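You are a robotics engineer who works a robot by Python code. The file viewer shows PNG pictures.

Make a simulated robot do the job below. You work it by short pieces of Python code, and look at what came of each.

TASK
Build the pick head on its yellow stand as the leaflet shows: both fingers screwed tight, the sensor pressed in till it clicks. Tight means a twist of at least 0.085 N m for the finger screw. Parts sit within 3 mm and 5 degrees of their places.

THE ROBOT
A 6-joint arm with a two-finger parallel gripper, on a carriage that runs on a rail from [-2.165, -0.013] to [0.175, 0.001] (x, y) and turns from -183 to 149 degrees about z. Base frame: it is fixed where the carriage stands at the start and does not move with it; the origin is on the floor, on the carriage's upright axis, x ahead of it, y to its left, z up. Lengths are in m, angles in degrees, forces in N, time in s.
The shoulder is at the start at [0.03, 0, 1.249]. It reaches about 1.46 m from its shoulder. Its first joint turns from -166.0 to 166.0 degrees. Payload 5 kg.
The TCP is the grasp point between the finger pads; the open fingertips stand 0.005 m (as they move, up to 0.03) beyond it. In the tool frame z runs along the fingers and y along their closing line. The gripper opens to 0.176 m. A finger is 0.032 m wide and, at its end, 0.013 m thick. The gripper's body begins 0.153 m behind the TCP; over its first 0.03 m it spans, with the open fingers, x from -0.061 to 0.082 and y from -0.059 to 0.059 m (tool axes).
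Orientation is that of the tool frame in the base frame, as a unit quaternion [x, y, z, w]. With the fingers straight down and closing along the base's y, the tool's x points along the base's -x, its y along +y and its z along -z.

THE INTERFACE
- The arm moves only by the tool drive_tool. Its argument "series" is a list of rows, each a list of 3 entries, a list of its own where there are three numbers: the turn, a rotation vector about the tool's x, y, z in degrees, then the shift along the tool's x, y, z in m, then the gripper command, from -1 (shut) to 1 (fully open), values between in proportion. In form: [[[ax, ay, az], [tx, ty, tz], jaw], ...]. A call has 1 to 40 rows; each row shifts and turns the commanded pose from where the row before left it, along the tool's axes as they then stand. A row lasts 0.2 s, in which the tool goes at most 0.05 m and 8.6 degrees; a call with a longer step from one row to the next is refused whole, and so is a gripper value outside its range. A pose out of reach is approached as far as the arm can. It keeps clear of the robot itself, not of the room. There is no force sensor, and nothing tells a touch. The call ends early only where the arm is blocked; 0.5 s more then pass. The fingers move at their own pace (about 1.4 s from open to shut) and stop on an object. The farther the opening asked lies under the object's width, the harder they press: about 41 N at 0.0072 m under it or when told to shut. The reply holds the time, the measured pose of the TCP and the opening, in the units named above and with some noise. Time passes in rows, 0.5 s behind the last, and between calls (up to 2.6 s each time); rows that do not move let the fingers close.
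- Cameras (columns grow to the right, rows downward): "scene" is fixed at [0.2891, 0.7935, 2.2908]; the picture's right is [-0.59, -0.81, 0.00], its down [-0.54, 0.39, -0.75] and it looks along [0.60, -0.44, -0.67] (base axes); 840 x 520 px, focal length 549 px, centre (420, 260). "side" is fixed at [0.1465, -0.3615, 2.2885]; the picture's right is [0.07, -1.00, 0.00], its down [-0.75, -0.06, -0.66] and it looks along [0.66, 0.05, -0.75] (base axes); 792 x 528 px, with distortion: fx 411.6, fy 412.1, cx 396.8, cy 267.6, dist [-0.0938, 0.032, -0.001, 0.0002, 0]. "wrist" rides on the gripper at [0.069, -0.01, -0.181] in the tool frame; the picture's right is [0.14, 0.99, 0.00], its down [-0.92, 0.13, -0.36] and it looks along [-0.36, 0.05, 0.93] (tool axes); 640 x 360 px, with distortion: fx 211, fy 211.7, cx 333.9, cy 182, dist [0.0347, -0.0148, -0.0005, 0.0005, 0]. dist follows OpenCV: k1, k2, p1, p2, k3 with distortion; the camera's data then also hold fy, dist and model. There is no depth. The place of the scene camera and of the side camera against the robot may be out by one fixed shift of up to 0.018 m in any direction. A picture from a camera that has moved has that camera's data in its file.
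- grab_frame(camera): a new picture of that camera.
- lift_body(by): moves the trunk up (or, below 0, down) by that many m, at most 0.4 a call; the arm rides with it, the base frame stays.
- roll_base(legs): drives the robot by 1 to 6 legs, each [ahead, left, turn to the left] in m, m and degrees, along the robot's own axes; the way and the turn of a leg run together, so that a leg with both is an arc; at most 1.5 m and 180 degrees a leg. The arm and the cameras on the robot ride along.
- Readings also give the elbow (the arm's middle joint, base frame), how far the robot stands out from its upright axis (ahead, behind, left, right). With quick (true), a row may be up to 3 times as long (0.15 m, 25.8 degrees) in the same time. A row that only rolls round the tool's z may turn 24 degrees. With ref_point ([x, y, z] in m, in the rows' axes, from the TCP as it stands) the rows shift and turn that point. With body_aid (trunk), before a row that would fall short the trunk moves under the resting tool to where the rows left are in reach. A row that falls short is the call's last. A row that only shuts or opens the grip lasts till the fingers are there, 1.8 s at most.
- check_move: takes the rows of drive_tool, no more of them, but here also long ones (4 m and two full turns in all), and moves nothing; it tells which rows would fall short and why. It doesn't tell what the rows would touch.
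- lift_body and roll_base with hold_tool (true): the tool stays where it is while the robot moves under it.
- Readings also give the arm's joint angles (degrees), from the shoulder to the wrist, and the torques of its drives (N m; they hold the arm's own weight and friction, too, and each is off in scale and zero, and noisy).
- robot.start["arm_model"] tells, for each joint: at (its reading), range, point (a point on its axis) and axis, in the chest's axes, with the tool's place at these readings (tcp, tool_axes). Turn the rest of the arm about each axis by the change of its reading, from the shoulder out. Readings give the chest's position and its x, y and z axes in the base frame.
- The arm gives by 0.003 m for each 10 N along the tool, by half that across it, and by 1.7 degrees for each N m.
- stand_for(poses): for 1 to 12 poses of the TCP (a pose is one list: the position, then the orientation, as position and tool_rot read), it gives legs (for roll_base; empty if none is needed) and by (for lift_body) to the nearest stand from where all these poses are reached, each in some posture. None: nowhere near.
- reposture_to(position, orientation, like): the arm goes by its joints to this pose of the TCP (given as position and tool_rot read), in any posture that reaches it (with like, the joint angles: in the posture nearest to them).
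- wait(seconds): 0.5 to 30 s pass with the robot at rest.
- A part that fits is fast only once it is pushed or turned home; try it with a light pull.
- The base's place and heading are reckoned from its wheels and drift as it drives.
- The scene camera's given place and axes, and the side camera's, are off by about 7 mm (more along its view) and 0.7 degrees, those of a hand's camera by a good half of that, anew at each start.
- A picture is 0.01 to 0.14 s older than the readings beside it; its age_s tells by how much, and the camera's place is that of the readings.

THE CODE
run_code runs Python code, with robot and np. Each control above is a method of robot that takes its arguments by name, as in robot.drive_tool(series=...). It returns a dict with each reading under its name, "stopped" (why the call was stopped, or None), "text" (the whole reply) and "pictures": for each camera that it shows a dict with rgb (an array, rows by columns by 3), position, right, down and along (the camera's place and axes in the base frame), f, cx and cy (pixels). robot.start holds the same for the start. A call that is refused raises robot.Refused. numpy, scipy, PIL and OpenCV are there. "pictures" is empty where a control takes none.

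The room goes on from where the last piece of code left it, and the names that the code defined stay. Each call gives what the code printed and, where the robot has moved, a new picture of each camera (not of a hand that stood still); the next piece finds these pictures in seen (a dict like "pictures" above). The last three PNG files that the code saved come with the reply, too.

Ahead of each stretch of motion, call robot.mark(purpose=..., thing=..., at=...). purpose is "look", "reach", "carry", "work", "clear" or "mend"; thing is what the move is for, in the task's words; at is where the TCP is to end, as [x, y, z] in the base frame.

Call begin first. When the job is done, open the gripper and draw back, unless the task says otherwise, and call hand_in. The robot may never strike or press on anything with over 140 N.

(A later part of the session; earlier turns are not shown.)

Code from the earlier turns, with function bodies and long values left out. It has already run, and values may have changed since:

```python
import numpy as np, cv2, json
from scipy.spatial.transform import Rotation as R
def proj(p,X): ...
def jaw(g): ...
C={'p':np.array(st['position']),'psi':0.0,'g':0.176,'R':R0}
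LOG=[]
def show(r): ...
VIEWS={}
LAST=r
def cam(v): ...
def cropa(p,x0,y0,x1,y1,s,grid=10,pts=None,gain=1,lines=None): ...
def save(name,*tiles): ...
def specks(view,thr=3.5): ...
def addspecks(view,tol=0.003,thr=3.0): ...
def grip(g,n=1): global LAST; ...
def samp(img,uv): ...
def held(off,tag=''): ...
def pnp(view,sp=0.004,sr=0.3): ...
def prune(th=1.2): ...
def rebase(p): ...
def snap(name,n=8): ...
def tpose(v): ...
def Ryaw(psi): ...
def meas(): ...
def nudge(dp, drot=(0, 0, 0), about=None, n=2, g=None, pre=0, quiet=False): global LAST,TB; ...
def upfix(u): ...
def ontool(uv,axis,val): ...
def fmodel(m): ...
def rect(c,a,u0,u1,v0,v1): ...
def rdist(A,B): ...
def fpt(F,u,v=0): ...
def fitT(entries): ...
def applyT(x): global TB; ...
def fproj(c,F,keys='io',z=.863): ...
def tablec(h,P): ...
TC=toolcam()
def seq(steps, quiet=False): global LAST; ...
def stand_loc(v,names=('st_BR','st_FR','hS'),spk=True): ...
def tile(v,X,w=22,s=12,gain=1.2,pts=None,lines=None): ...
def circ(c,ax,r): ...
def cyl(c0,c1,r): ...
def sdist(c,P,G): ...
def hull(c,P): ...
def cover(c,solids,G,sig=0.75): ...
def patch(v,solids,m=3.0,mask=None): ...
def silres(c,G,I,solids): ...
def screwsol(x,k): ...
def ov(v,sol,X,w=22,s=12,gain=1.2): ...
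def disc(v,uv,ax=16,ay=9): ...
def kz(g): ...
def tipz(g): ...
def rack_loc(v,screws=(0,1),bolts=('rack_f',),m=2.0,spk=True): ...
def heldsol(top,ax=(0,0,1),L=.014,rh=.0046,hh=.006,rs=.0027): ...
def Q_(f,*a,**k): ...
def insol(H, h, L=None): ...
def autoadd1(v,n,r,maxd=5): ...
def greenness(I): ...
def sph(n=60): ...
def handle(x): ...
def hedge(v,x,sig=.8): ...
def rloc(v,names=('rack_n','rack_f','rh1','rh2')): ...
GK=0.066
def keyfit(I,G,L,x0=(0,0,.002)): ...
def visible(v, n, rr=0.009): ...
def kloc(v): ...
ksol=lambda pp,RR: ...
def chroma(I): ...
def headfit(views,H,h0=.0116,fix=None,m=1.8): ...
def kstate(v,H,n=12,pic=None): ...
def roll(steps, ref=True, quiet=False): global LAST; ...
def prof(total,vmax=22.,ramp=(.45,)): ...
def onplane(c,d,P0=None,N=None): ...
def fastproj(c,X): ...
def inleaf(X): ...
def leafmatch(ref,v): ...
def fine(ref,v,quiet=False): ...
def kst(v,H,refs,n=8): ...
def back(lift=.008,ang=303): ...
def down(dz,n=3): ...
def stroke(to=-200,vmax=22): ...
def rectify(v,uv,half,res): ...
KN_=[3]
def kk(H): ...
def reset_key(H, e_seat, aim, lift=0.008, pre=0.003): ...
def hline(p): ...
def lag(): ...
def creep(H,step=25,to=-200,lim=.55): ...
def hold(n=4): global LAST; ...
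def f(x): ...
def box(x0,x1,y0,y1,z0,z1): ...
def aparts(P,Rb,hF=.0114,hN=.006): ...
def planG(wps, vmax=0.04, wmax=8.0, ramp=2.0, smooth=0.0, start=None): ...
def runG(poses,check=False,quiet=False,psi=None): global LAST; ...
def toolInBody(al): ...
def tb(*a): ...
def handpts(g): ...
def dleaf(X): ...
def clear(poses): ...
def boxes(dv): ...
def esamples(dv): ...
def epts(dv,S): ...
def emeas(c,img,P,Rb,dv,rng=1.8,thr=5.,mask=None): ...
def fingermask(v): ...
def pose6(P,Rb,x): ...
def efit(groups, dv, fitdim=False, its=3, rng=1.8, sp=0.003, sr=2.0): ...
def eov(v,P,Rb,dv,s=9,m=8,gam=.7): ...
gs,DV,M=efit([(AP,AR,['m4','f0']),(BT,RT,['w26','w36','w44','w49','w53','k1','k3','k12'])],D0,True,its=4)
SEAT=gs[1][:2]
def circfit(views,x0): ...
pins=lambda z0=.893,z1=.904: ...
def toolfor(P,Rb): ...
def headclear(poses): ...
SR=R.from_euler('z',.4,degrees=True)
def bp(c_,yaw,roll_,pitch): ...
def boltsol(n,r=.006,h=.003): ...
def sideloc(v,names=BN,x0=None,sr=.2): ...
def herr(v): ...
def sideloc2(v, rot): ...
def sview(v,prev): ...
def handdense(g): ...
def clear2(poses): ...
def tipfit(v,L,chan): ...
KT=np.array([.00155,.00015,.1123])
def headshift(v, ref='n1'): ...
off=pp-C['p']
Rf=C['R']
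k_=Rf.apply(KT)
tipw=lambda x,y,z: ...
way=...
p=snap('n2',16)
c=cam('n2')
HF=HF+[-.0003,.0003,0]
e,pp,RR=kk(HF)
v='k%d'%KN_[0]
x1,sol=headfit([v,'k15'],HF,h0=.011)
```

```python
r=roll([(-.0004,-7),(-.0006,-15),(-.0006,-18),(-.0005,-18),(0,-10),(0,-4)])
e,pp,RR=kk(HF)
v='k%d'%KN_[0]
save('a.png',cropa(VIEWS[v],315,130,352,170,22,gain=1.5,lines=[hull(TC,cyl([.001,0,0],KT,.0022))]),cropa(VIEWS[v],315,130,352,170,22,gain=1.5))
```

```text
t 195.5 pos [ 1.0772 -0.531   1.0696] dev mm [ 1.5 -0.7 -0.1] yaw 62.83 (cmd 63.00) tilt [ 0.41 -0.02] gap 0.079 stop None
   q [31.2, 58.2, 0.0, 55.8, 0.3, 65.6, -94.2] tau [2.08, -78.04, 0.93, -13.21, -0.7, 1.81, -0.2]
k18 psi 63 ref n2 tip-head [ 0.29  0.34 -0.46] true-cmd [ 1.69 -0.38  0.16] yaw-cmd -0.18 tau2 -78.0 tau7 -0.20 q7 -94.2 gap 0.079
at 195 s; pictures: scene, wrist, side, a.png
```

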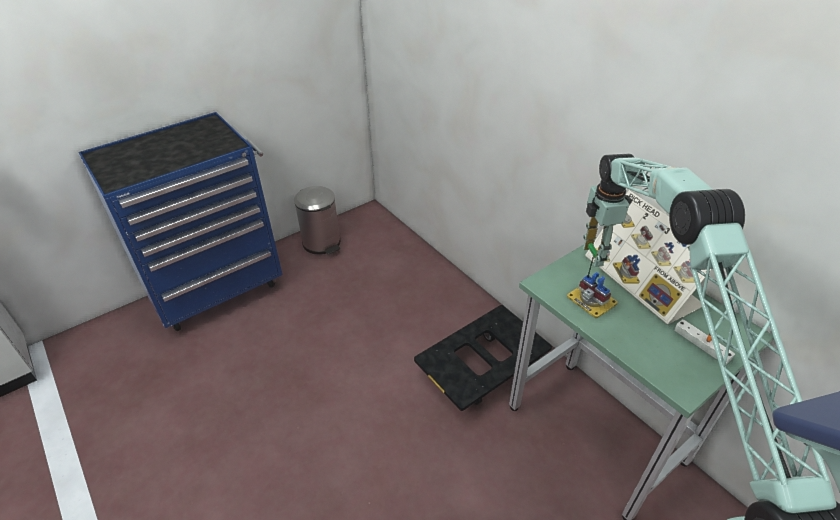

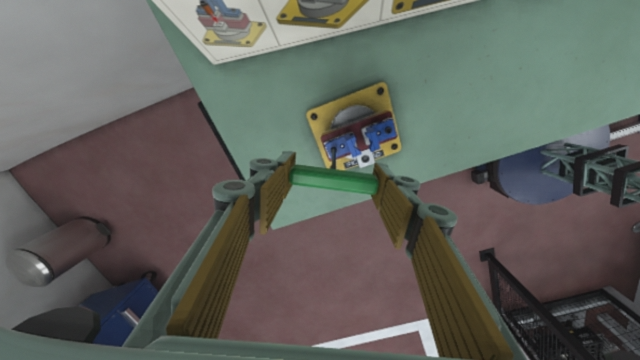

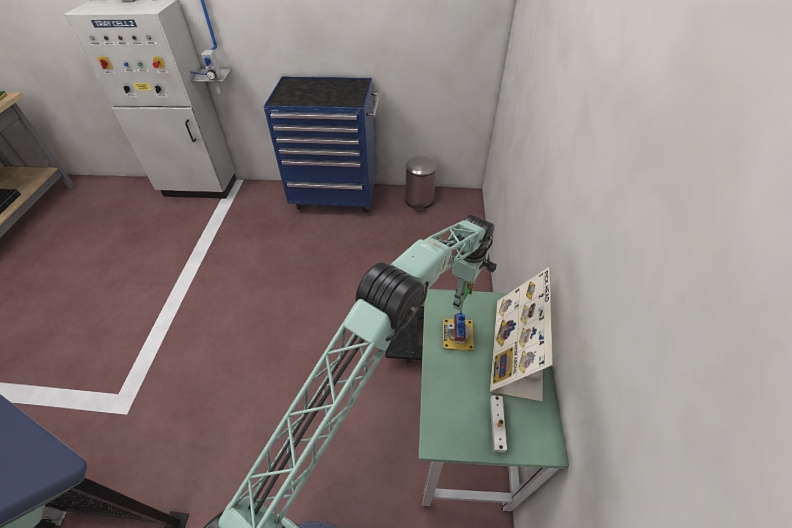

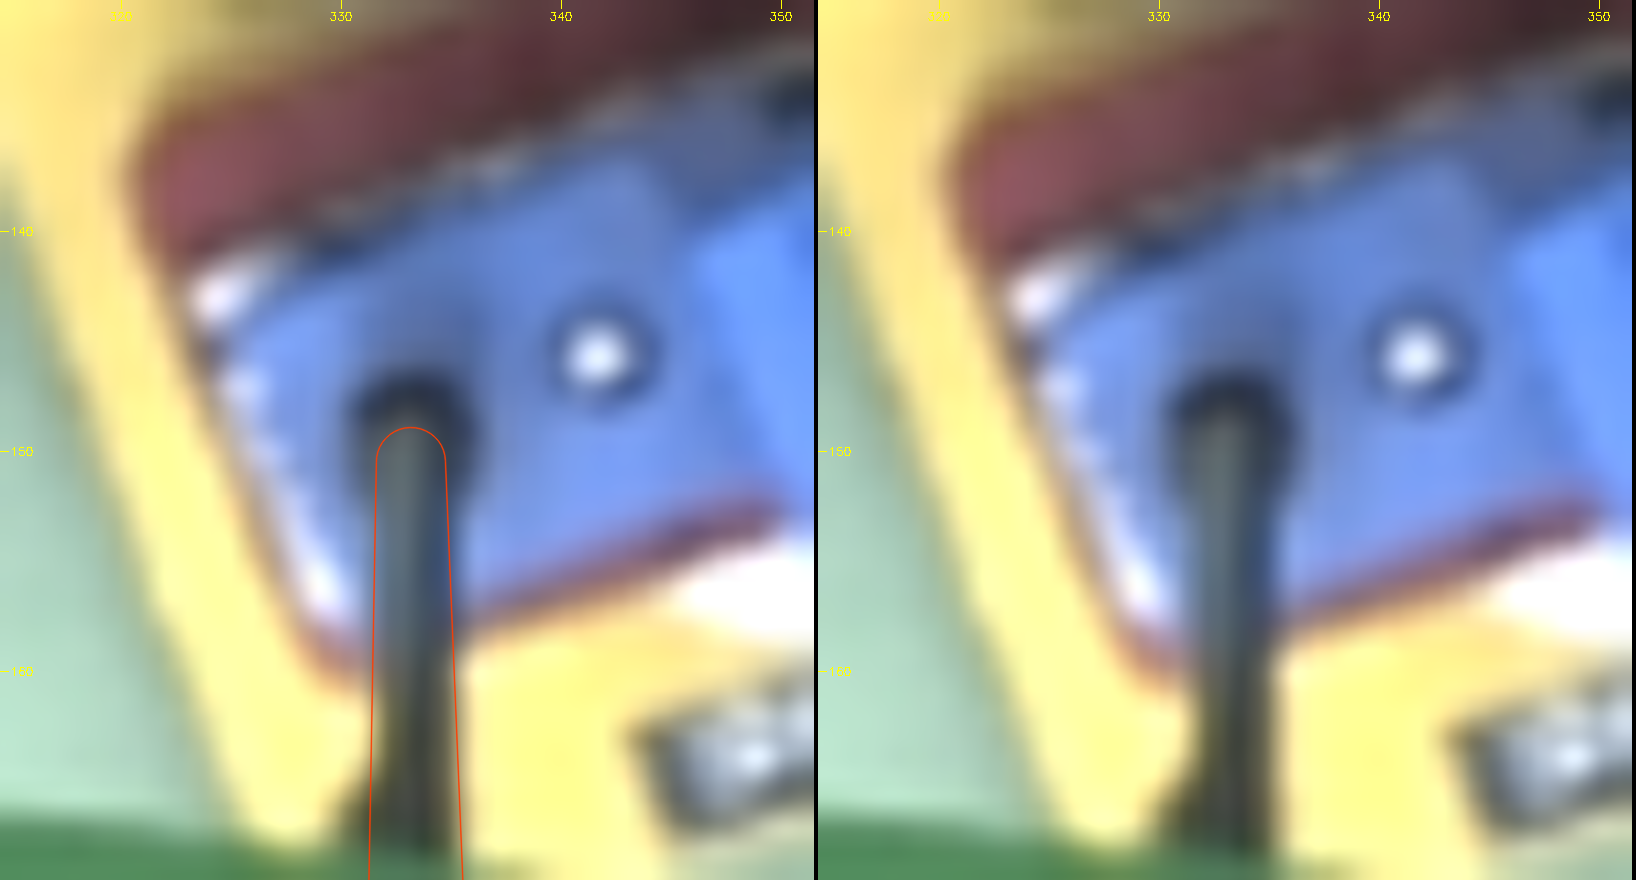

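```python
def roll2(steps,quiet=True):
    # steps: (shift in base axes, dpsi) per row, about the key's tip
    global LAST
    rows=[]; p=C['p'].copy(); Rq=C['R']; psi=C['psi']
    for dp,dpsi in steps:
        dp=np.array(dp,float); t=Rq.inv().apply(dp) if np.any(dp) else np.zeros(3)
        rows.append([[0,0,float(-dpsi)],[float(x) for x in t],jaw(C['g'])])
        tip=p+Rq.apply(KT)+dp; Rq=Rq*R.from_euler('z',-dpsi,degrees=True); p=tip-Rq.apply(KT); psi+=dpsi
    r=robot.drive_tool(series=rows,ref_point=[float(v) for v in KT])
    C.update(p=p,R=Rq,psi=psi); LAST=r; LOG.append((dict(C),{k:v for k,v in r.items() if k!='pictures'}))
    if not quiet or r['stopped']: show(r)
    if r['stopped']: print(r['text'])
    return r
Z3=[0,0,0]
r=roll2([([.0011,-.0007,-.0012],0),([0,0,-.0012],-7)]+[(Z3,a) for a in prof(-200-C['psi']+7,22,(.6,))],quiet=False)
def newref(name,H):
    p=Q_(snap,name,12); pp,RR=kloc(name); e=pp+RR.apply(KT)-H
    print(name,'psi',round(C['psi']),'tip-head',np.round(e*1e3,2),'true-cmd',np.round((pp-C['p'])*1e3,2),'tau',LAST['joint torques'],'lag %.2f'%lag()); return e,pp,RR
e,pp,RR=newref('n3',HF); e,pp,RR=kk(HF); v='n3'
save('a.png',cropa(VIEWS[v],315,130,352,170,22,gain=1.5,lines=[hull(TC,cyl([.001,0,0],KT,.0022))]),cropa(VIEWS[v],315,130,352,170,22,gain=1.5))
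```

```text
t 199.3 pos [ 1.0756 -0.5307  1.0685] dev mm [1.1 0.9 1.2] yaw 159.85 (cmd -200.00) tilt [0.06 0.34] gap 0.079 stop None
   q [31.3, 58.6, 0.0, 55.2, 0.3, 66.5, 168.7] tau [-0.24, -72.05, 1.61, -14.67, -0.43, 1.04, 0.07]
n3 10 pts; shift (base) mm [ 0.01 -0.79  0.54] rot (base) deg [-0.01  0.01  0.03] rms 0.16
   used ['st_FL', 'st_BL']
n3 psi -200 tip-head [-0.04  0.63 -1.25] true-cmd [1.06 0.07 1.77] tau [-0.24, -72.05, 1.61, -14.67, -0.43, 1.04, 0.07] lag -0.15
k19 psi -200 ref n2 tip-head [ 0.29  0.35 -2.47] true-cmd [ 1.56 -0.18  0.56] yaw-cmd -0.11 tau2 -72.0 tau7 0.07 q7 168.7 gap 0.079
at 199 s; pictures: scene, wrist, side, a.png
```

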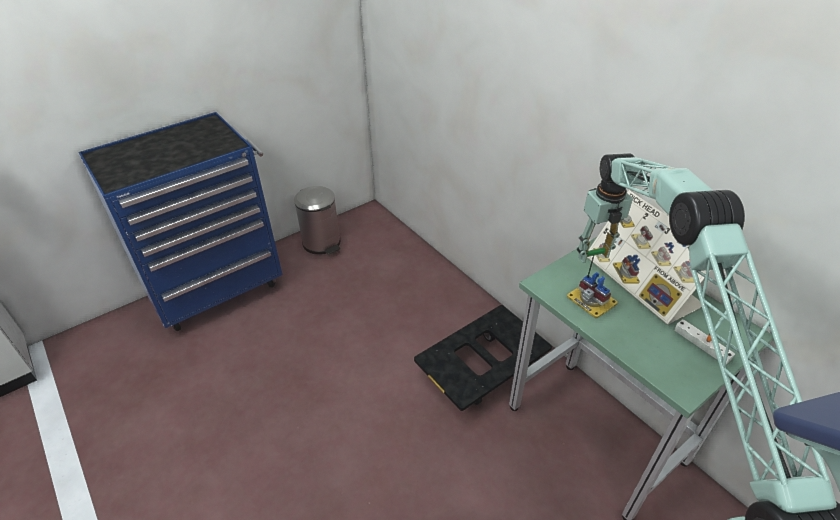

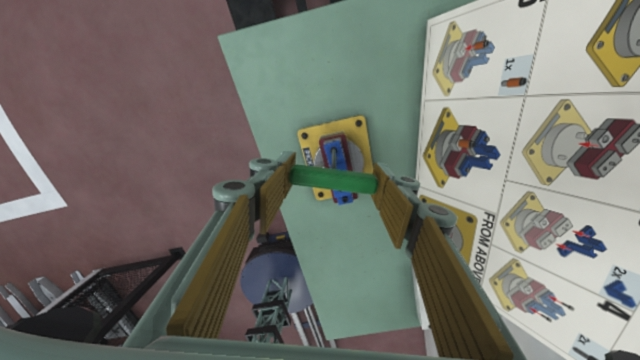

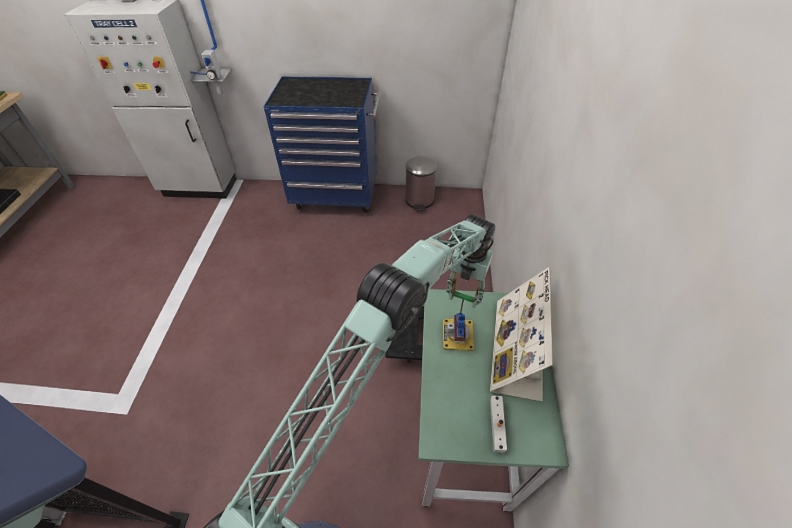

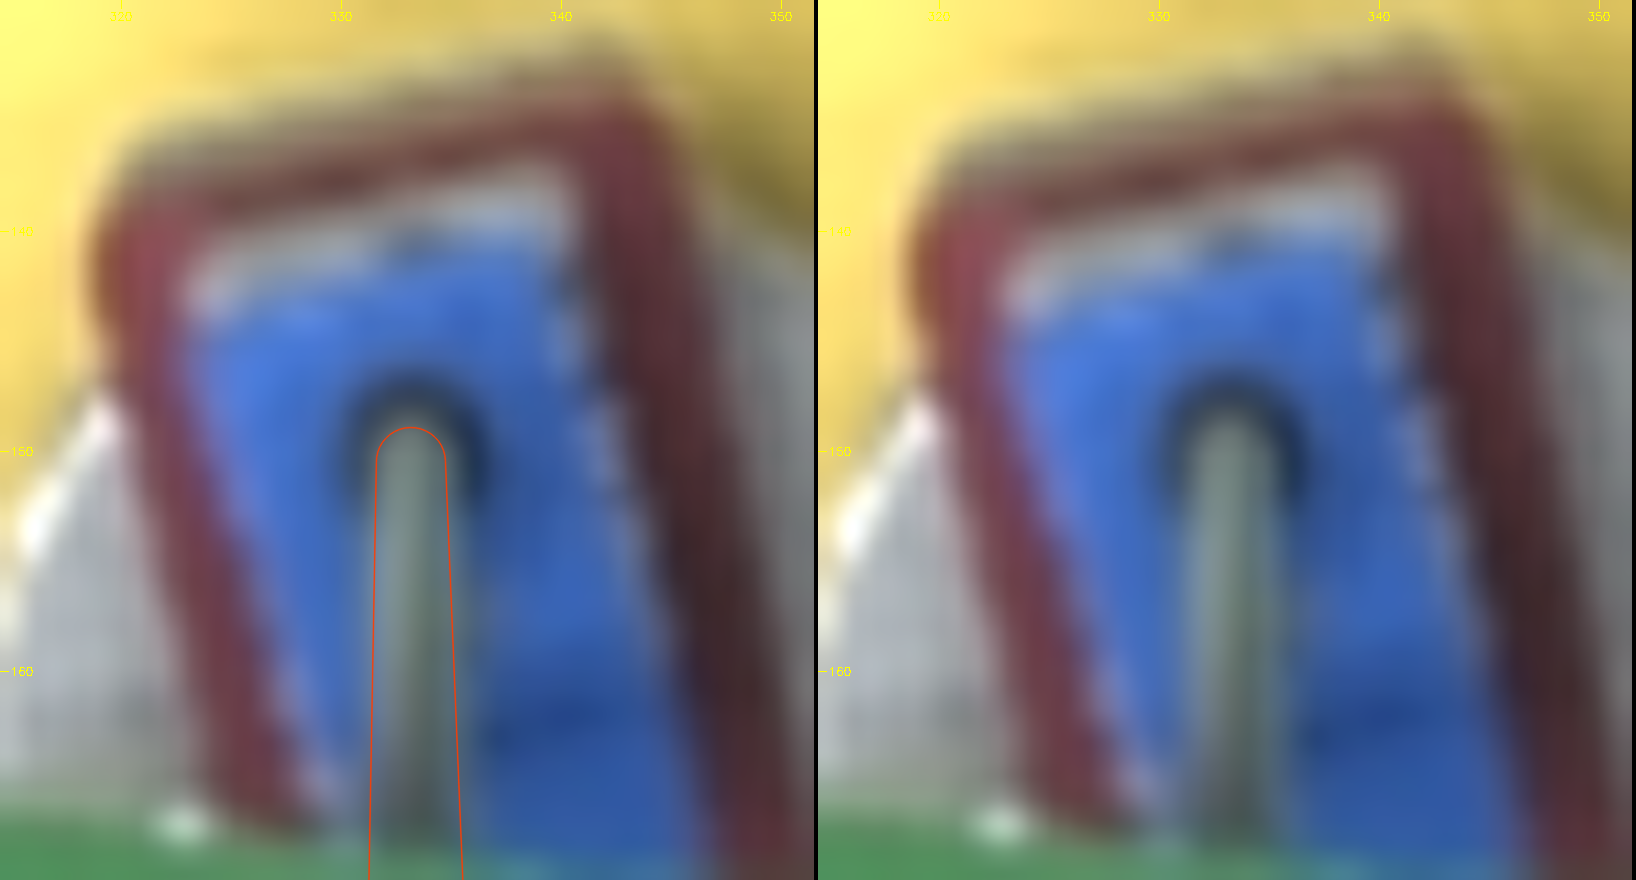

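```python
r=back(.008,303); show(r)
e,pp,RR=newref('n4',HF); REFS=['n3','n4']
v='n4'; gq,_,_=efit([(SEAT[0],SR,[v])],DV)
save('a.png',cropa(VIEWS[v],315,130,352,170,22,gain=1.5,lines=[hull(TC,cyl([.001,0,0],KT,.0022))]),cropa(VIEWS[v],315,130,352,170,22,gain=1.5))
```

```text
t 203.9 pos [ 1.0784 -0.5284  1.0738] dev mm [ 2.7  2.4 -1.5] yaw 102.66 (cmd 103.00) tilt [-0.23 -0.11] gap 0.079 stop None
   q [31.1, 58.4, 0.0, 54.8, -0.2, 67.0, -133.7] tau [-0.73, -75.73, 0.95, -15.48, -0.41, 0.88, 0.06]
n4 9 pts; shift (base) mm [-1.73 -1.64  0.54] rot (base) deg [-0.02  0.01  0.02] rms 0.14
   used ['st_BR', 'st_FL', 'st_BL']
n4 psi 103 tip-head [-0.86  0.37  4.03] true-cmd [ 0.9   0.65 -0.95] tau [-0.73, -75.73, 0.95, -15.48, -0.41, 0.88, 0.06] lag -0.34
n 61 median px 0.31
['n4'] [ 1.0399 -0.5341  0.8993] [-0.33 -1.31 -0.46]
at 204 s; pictures: scene, wrist, side, a.png
```

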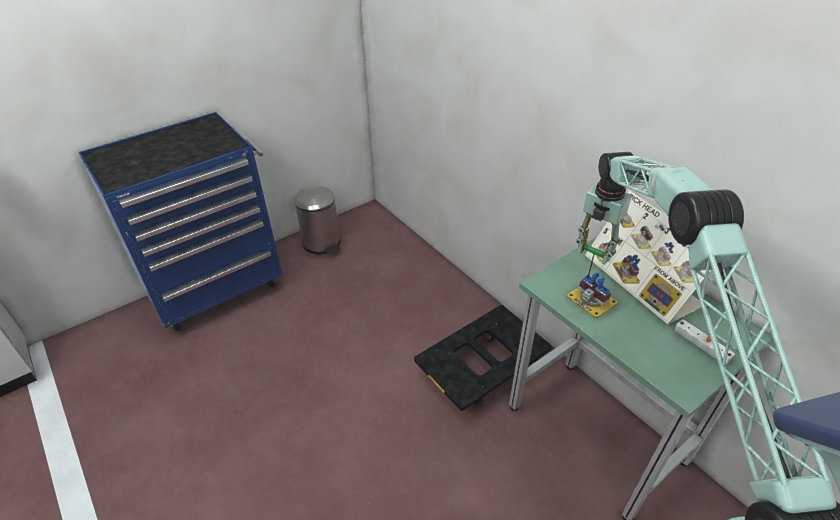

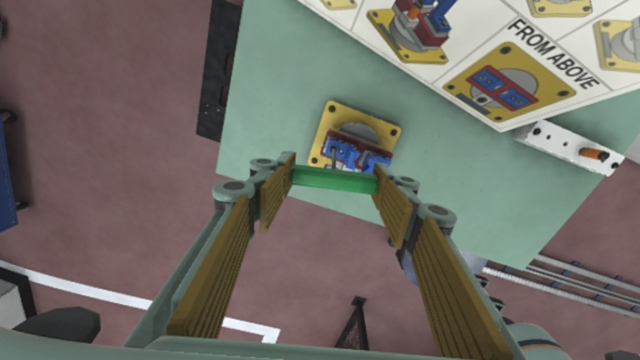

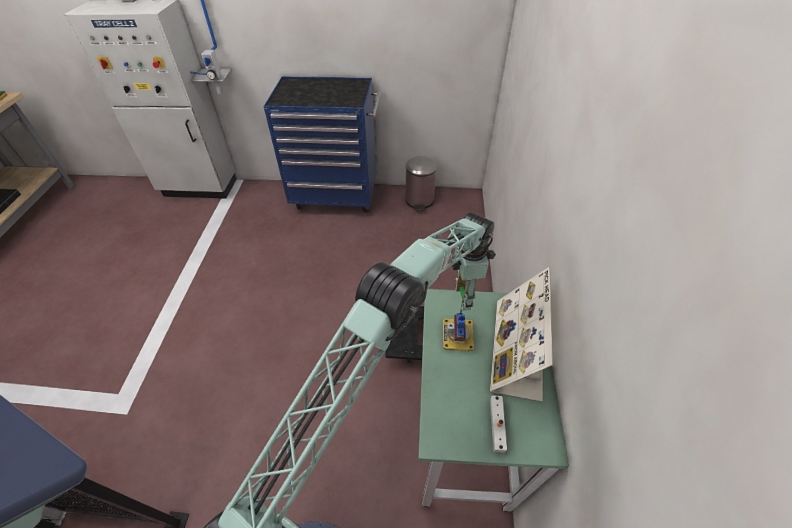

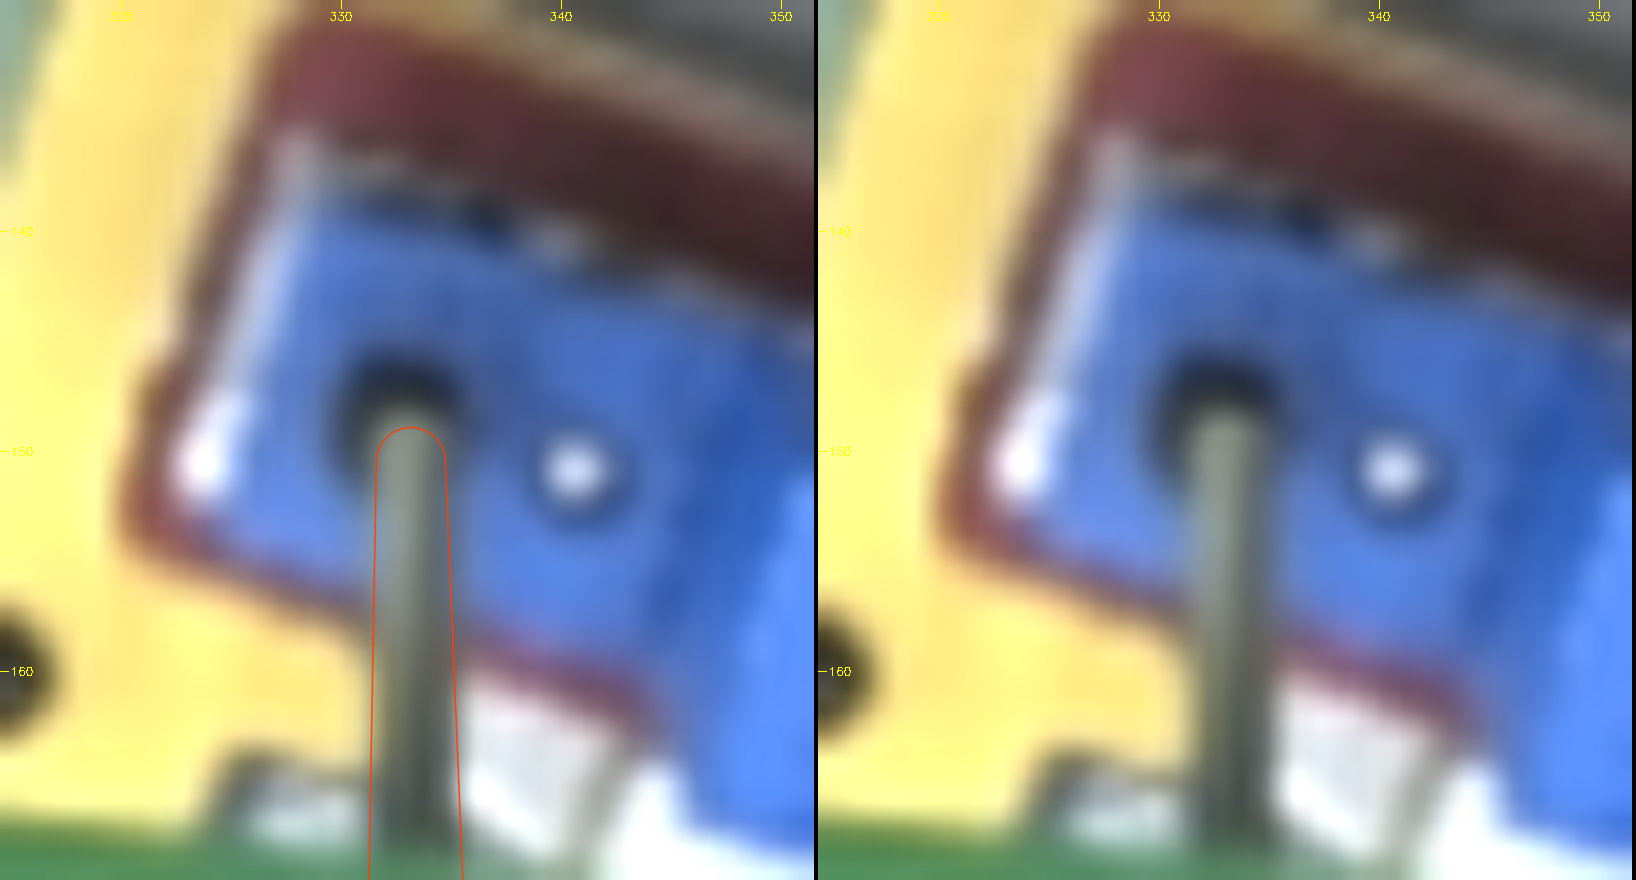

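```python
r=nudge([.0007,0,-.0093],n=3,pre=1,quiet=True)
e,pp,RR=kk(HF); print(LAST['joint torques'])
if e[2]<-.0006:
    r=stroke(-200); e,pp,RR=kk(HF); print(LAST['joint torques'],'lag',lag())
```

```text
k20 psi 103 ref n4 tip-head [ 0.17  0.53 -1.71] true-cmd [0.59 0.41 2.62] yaw-cmd -0.24 tau2 -70.1 tau7 0.16 q7 -134.0 gap 0.079
[1.55, -70.07, 0.68, -13.81, -0.48, 1.0, 0.16]
k21 psi -200 ref n3 tip-head [ 0.04  0.33 -2.  ] true-cmd [ 0.7  -0.17  2.33] yaw-cmd -0.05 tau2 -73.9 tau7 -0.06 q7 168.6 gap 0.079
[1.75, -73.94, 2.45, -14.22, -0.46, 0.81, -0.06] lag -0.03490052130507593
at 209 s; pictures: scene, wrist, side
```

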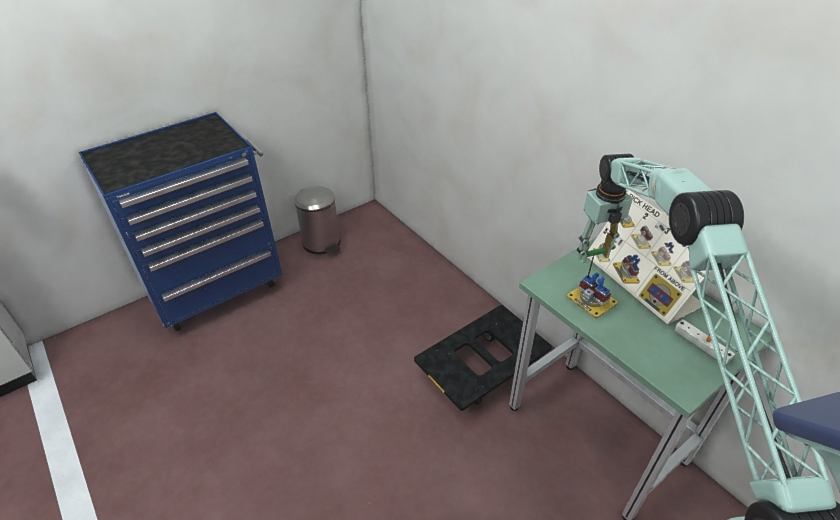

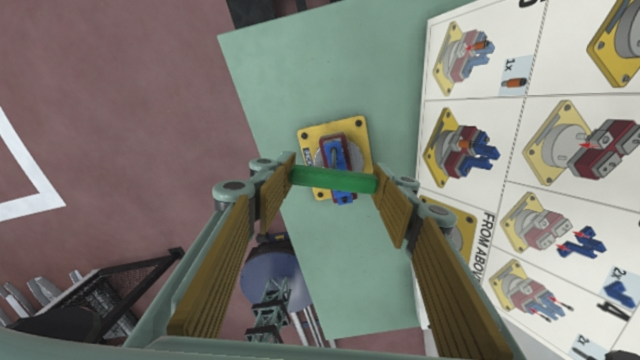

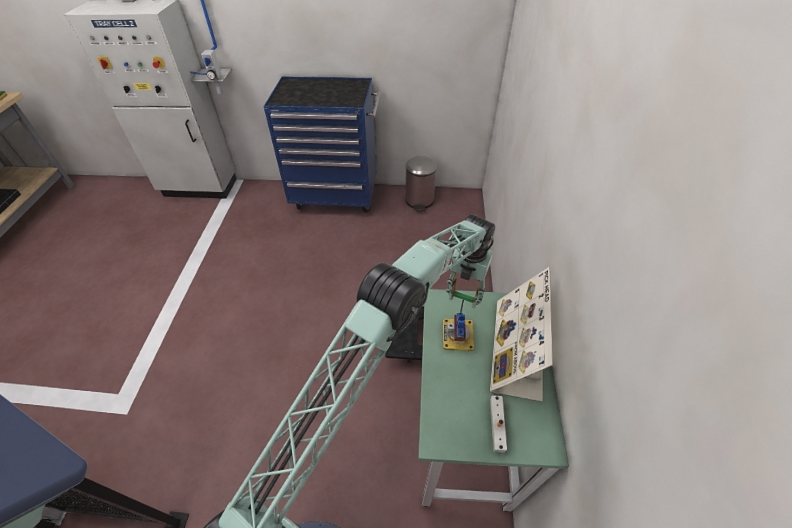

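```python
def recock(e_seat,aim=(.0002,.0004),pre=.003):
    r=back(.008,303)
    if r['stopped']: return None
    e,pp,RR=kk(HF); d=np.array(aim)-e[:2]; dz=(e[2]-e_seat)+pre+.0006
    if np.linalg.norm(d)>.0006: nudge([d[0]*.7,d[1]*.7,-dz],n=3,pre=1,quiet=True)
    else: down(dz)
    e,pp,RR=kk(HF); print('   z reading',LAST['position'][2],LAST['joint torques']); return e
seat=-.00171-.00083
for i in range(2):
    e=recock(seat)
    if e is None or e[2]>seat+.0008: print('not in'); break
    seat=e[2]-.00083
    r=stroke(-200); e,pp,RR=kk(HF); print('   z reading',LAST['position'][2],LAST['joint torques'],'lag %.2f'%lag())
    if r['stopped'] or lag()>.3: break
```

```text
k22 psi 103 ref n4 tip-head [0.31 0.27 3.11] true-cmd [ 1.02  0.39 -0.57] yaw-cmd -0.27 tau2 -76.4 tau7 0.21 q7 -133.9 gap 0.079
k23 psi 103 ref n4 tip-head [ 0.67 -0.01 -2.55] true-cmd [1.24 0.13 3.01] yaw-cmd 0.21 tau2 -70.6 tau7 0.01 q7 -134.3 gap 0.079
   z reading 1.0667 [0.89, -70.56, 1.77, -15.35, -0.64, 0.71, 0.01]
k24 psi -200 ref n3 tip-head [ 0.34  0.19 -2.9 ] true-cmd [1.1  0.32 2.67] yaw-cmd 0.17 tau2 -70.1 tau7 0.00 q7 168.7 gap 0.079
   z reading 1.0665 [2.12, -70.07, 1.59, -15.23, -0.53, 0.6, 0.0] lag 0.19
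k25 psi 103 ref n4 tip-head [-0.22  0.29  1.71] true-cmd [ 0.32 -0.15 -0.71] yaw-cmd -0.18 tau2 -77.4 tau7 -0.04 q7 -134.1 gap 0.079
k26 psi 103 ref n4 tip-head [ 0.22  0.01 -3.37] true-cmd [ 0.81 -0.26  2.89] yaw-cmd -0.15 tau2 -69.4 tau7 -0.24 q7 -134.1 gap 0.079
   z reading 1.0669 [0.95, -69.38, 1.6, -12.64, -0.36, 0.95, -0.24]
k27 psi -200 ref n3 tip-head [ 0.19  0.23 -3.83] true-cmd [ 0.04 -0.19  2.42] yaw-cmd 0.04 tau2 -69.2 tau7 0.13 q7 168.4 gap 0.079
   z reading 1.0666 [-1.58, -69.21, 0.98, -14.2, -0.45, 0.78, 0.13] lag 0.08
at 229 s; pictures: scene, wrist, side
```

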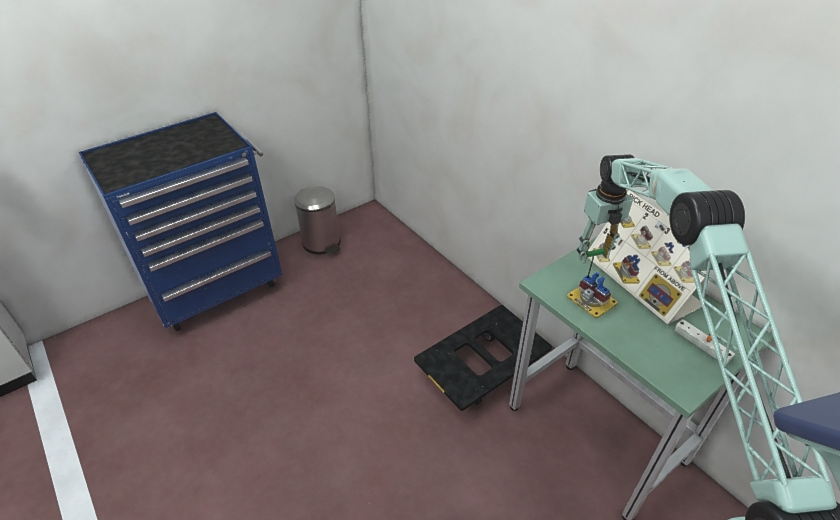

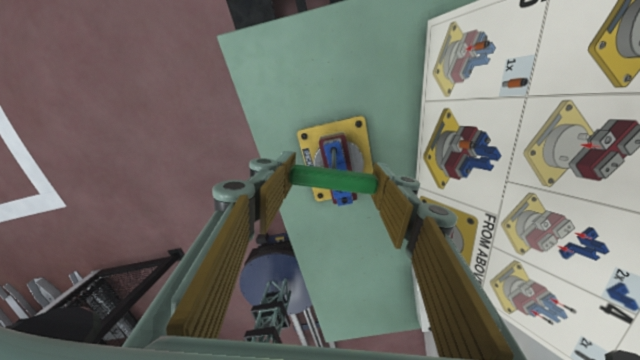

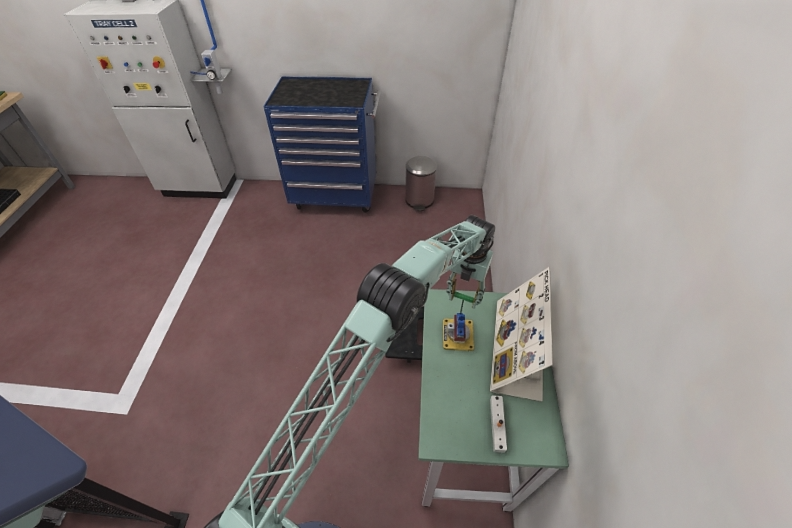

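```python
e=recock(seat)
if e is not None and e[2]<seat+.0008:
    r=stroke(-100); print('lag %.2f'%lag(),LAST['joint torques'])
    if lag()<.4: print('tight:',creep(HF,25,-200,.52))
    e,pp,RR=kk(HF)
```

```text
k28 psi 103 ref n4 tip-head [-0.08  0.33  1.11] true-cmd [ 0.69  0.19 -0.63] yaw-cmd -0.12 tau2 -78.8 tau7 -0.02 q7 -134.0 gap 0.079
k29 psi 103 ref n4 tip-head [ 0.21  0.23 -4.24] true-cmd [0.98 0.11 2.94] yaw-cmd -0.08 tau2 -71.6 tau7 0.16 q7 -134.1 gap 0.079
   z reading 1.066 [0.74, -71.63, 2.28, -13.3, -0.43, 0.67, 0.16]
lag 0.34 [-1.06, -69.37, 1.74, -14.83, -0.21, 0.91, 0.09]
psi -125 lag 0.03 / 0.13 tau7 -0.15 tau2 -72.7 z 1.0656 handle (np.float64(7.27), np.float64(188.53)) gap 0.0790
psi -150 lag 0.49 / 0.54 tau7 -0.10 tau2 -71.2 z 1.0655 handle (np.float64(6.73), np.float64(188.66)) gap 0.0790
psi -175 lag 0.50 / 0.59 tau7 0.21 tau2 -70.2 z 1.0654 handle (np.float64(7.03), np.float64(188.97)) gap 0.0790
tight: True
k30 psi -175 ref n3 tip-head [ 0.33 -0.15 -4.7 ] true-cmd [ 1.06 -0.3   2.48] yaw-cmd 0.47 tau2 -70.2 tau7 0.21 q7 143.2 gap 0.079
at 240 s; pictures: scene, wrist, side
```

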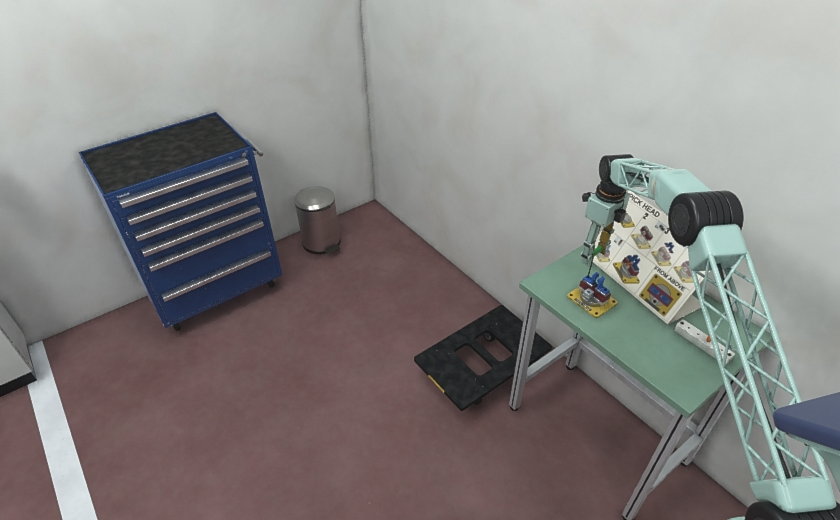

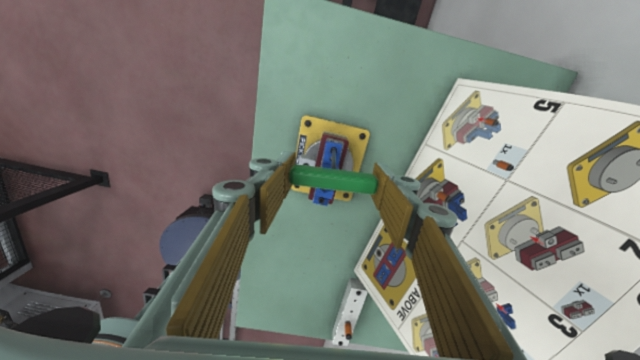

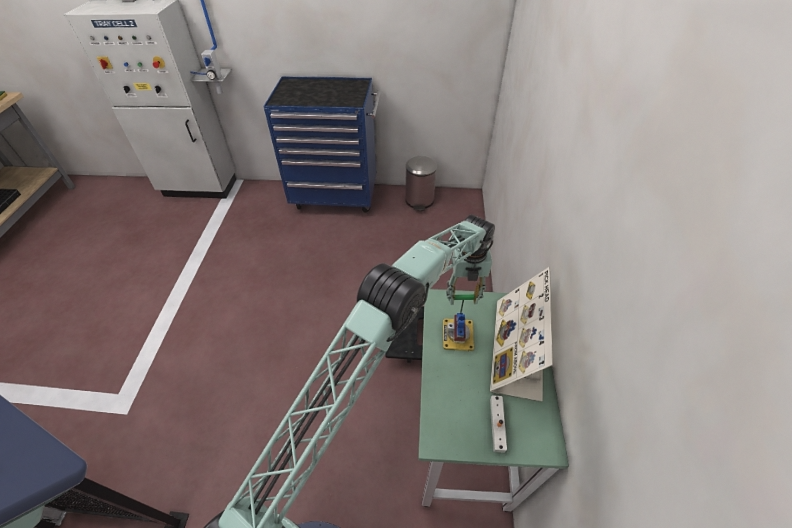

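```python
ts=hold(6); print('mean tau7 %.3f'%np.mean(ts))
fr=[l['joint torques'][6] for c_,l in LOG[-40:-5] if 'joint torques' in l]; print('earlier mean %.3f sd %.3f'%(np.mean(fr),np.std(fr)))
```

```text
240.0 0.08 143.2 0.5
240.5 0.29 143.3 0.5
241.0 0.15 143.3 0.5
241.6 0.17 143.3 0.5
242.1 0.26 143.3 0.5
242.6 0.06 143.3 0.39
mean tau7 0.168
earlier mean 0.043 sd 0.127
at 243 s; pictures: scene, wrist, side
```

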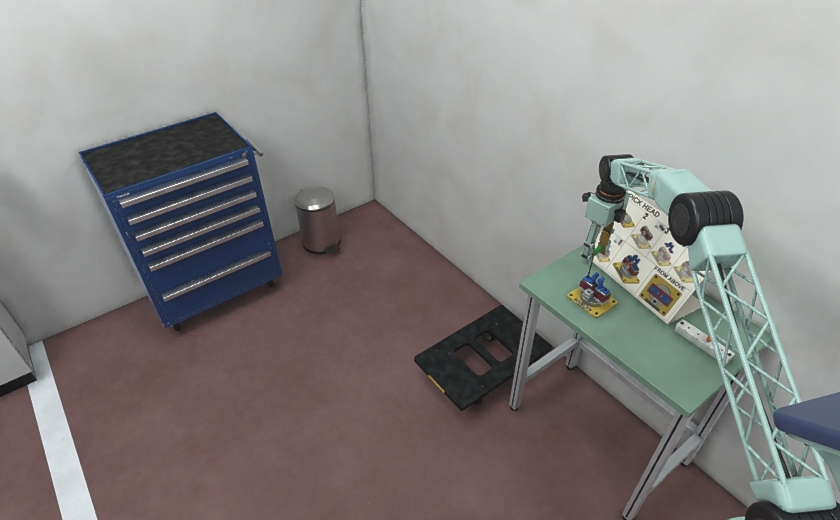

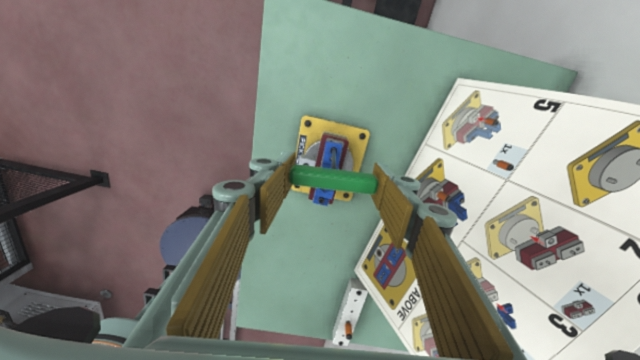

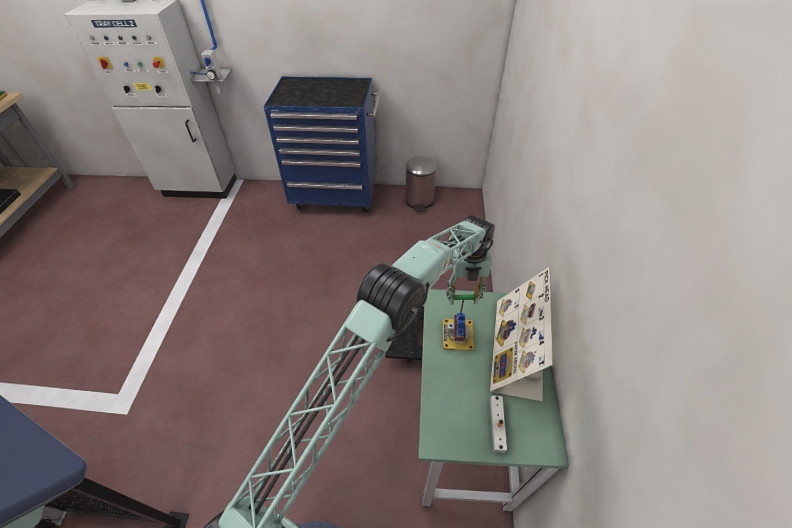

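```python
r=roll([(0,-11),(0,-9)],quiet=True); print('lag %.2f'%lag(),r['joint torques'])
ts=[r['joint torques'][6]]+hold(3); print('mean tau7 %.3f'%np.mean(ts))
e,pp,RR=kk(HF); print(hline(VIEWS['k%d'%KN_[0]]))
```

```text
lag 0.98 [-0.17, -71.82, 1.7, -13.7, 0.21, 0.53, 0.25]
243.8 0.3 163.0 0.86
244.3 0.32 163.1 0.86
244.8 0.29 163.1 0.86
mean tau7 0.290
k31 psi -195 ref n3 tip-head [ 0.48 -0.22 -4.69] true-cmd [ 1.44 -0.23  2.49] yaw-cmd 0.71 tau2 -71.8 tau7 0.29 q7 163.1 gap 0.079
(np.float64(8.18), np.float64(188.6))
at 245 s; pictures: scene, wrist, side
```

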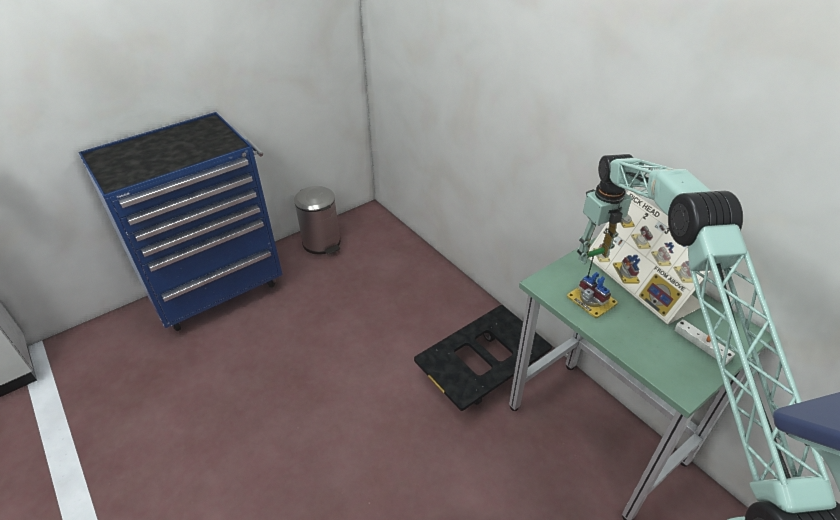

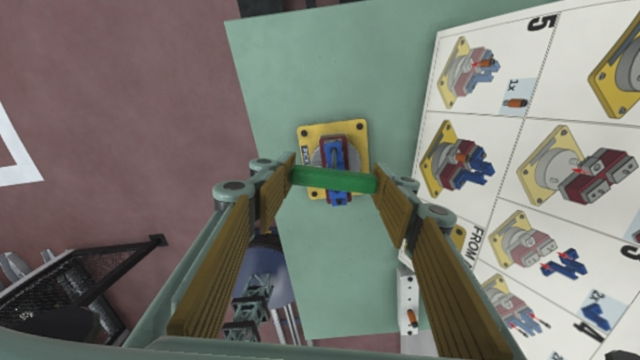

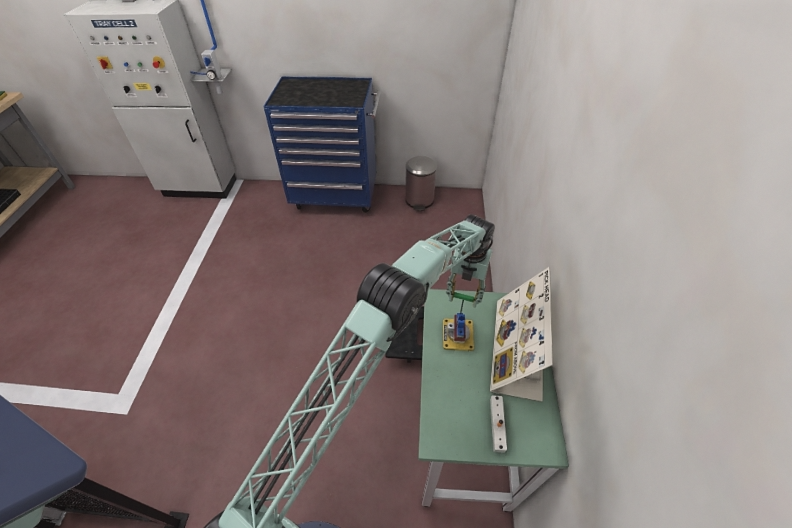

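```python
robot.mark(purpose='clear',thing='far finger screw',at=[float(x) for x in C['p']+[0,0,.008]])
r=roll([(0,2.7),(0.001,2.0),(.002,0),(.0025,0),(.0025,0)],quiet=True); print('lag',lag(),'tau',r['joint torques'])
e,pp,RR=kk(HF); v='k%d'%KN_[0]
save('a.png',cropa(VIEWS[v],295,115,375,210,10,gain=1.3,pts=proj(cam(v),np.array([[*HF[:2],.953],[1.0638,-.5326,.947]]))),cropa(VIEWS['k27'],295,115,375,210,10,gain=1.3,pts=proj(cam('k27'),np.array([[*HF[:2],.953],[1.0638,-.5326,.947]]))))
```

```text
lag 0.08742512590208662 tau [0.67, -77.67, 2.18, -16.06, -0.27, 0.87, -0.03]
k32 psi -190 ref n3 tip-head [ 0.46 -0.05  0.91] true-cmd [1.5  0.08 0.09] yaw-cmd 0.11 tau2 -77.7 tau7 -0.03 q7 159.1 gap 0.079
at 246 s; pictures: scene, wrist, side, a.png
```

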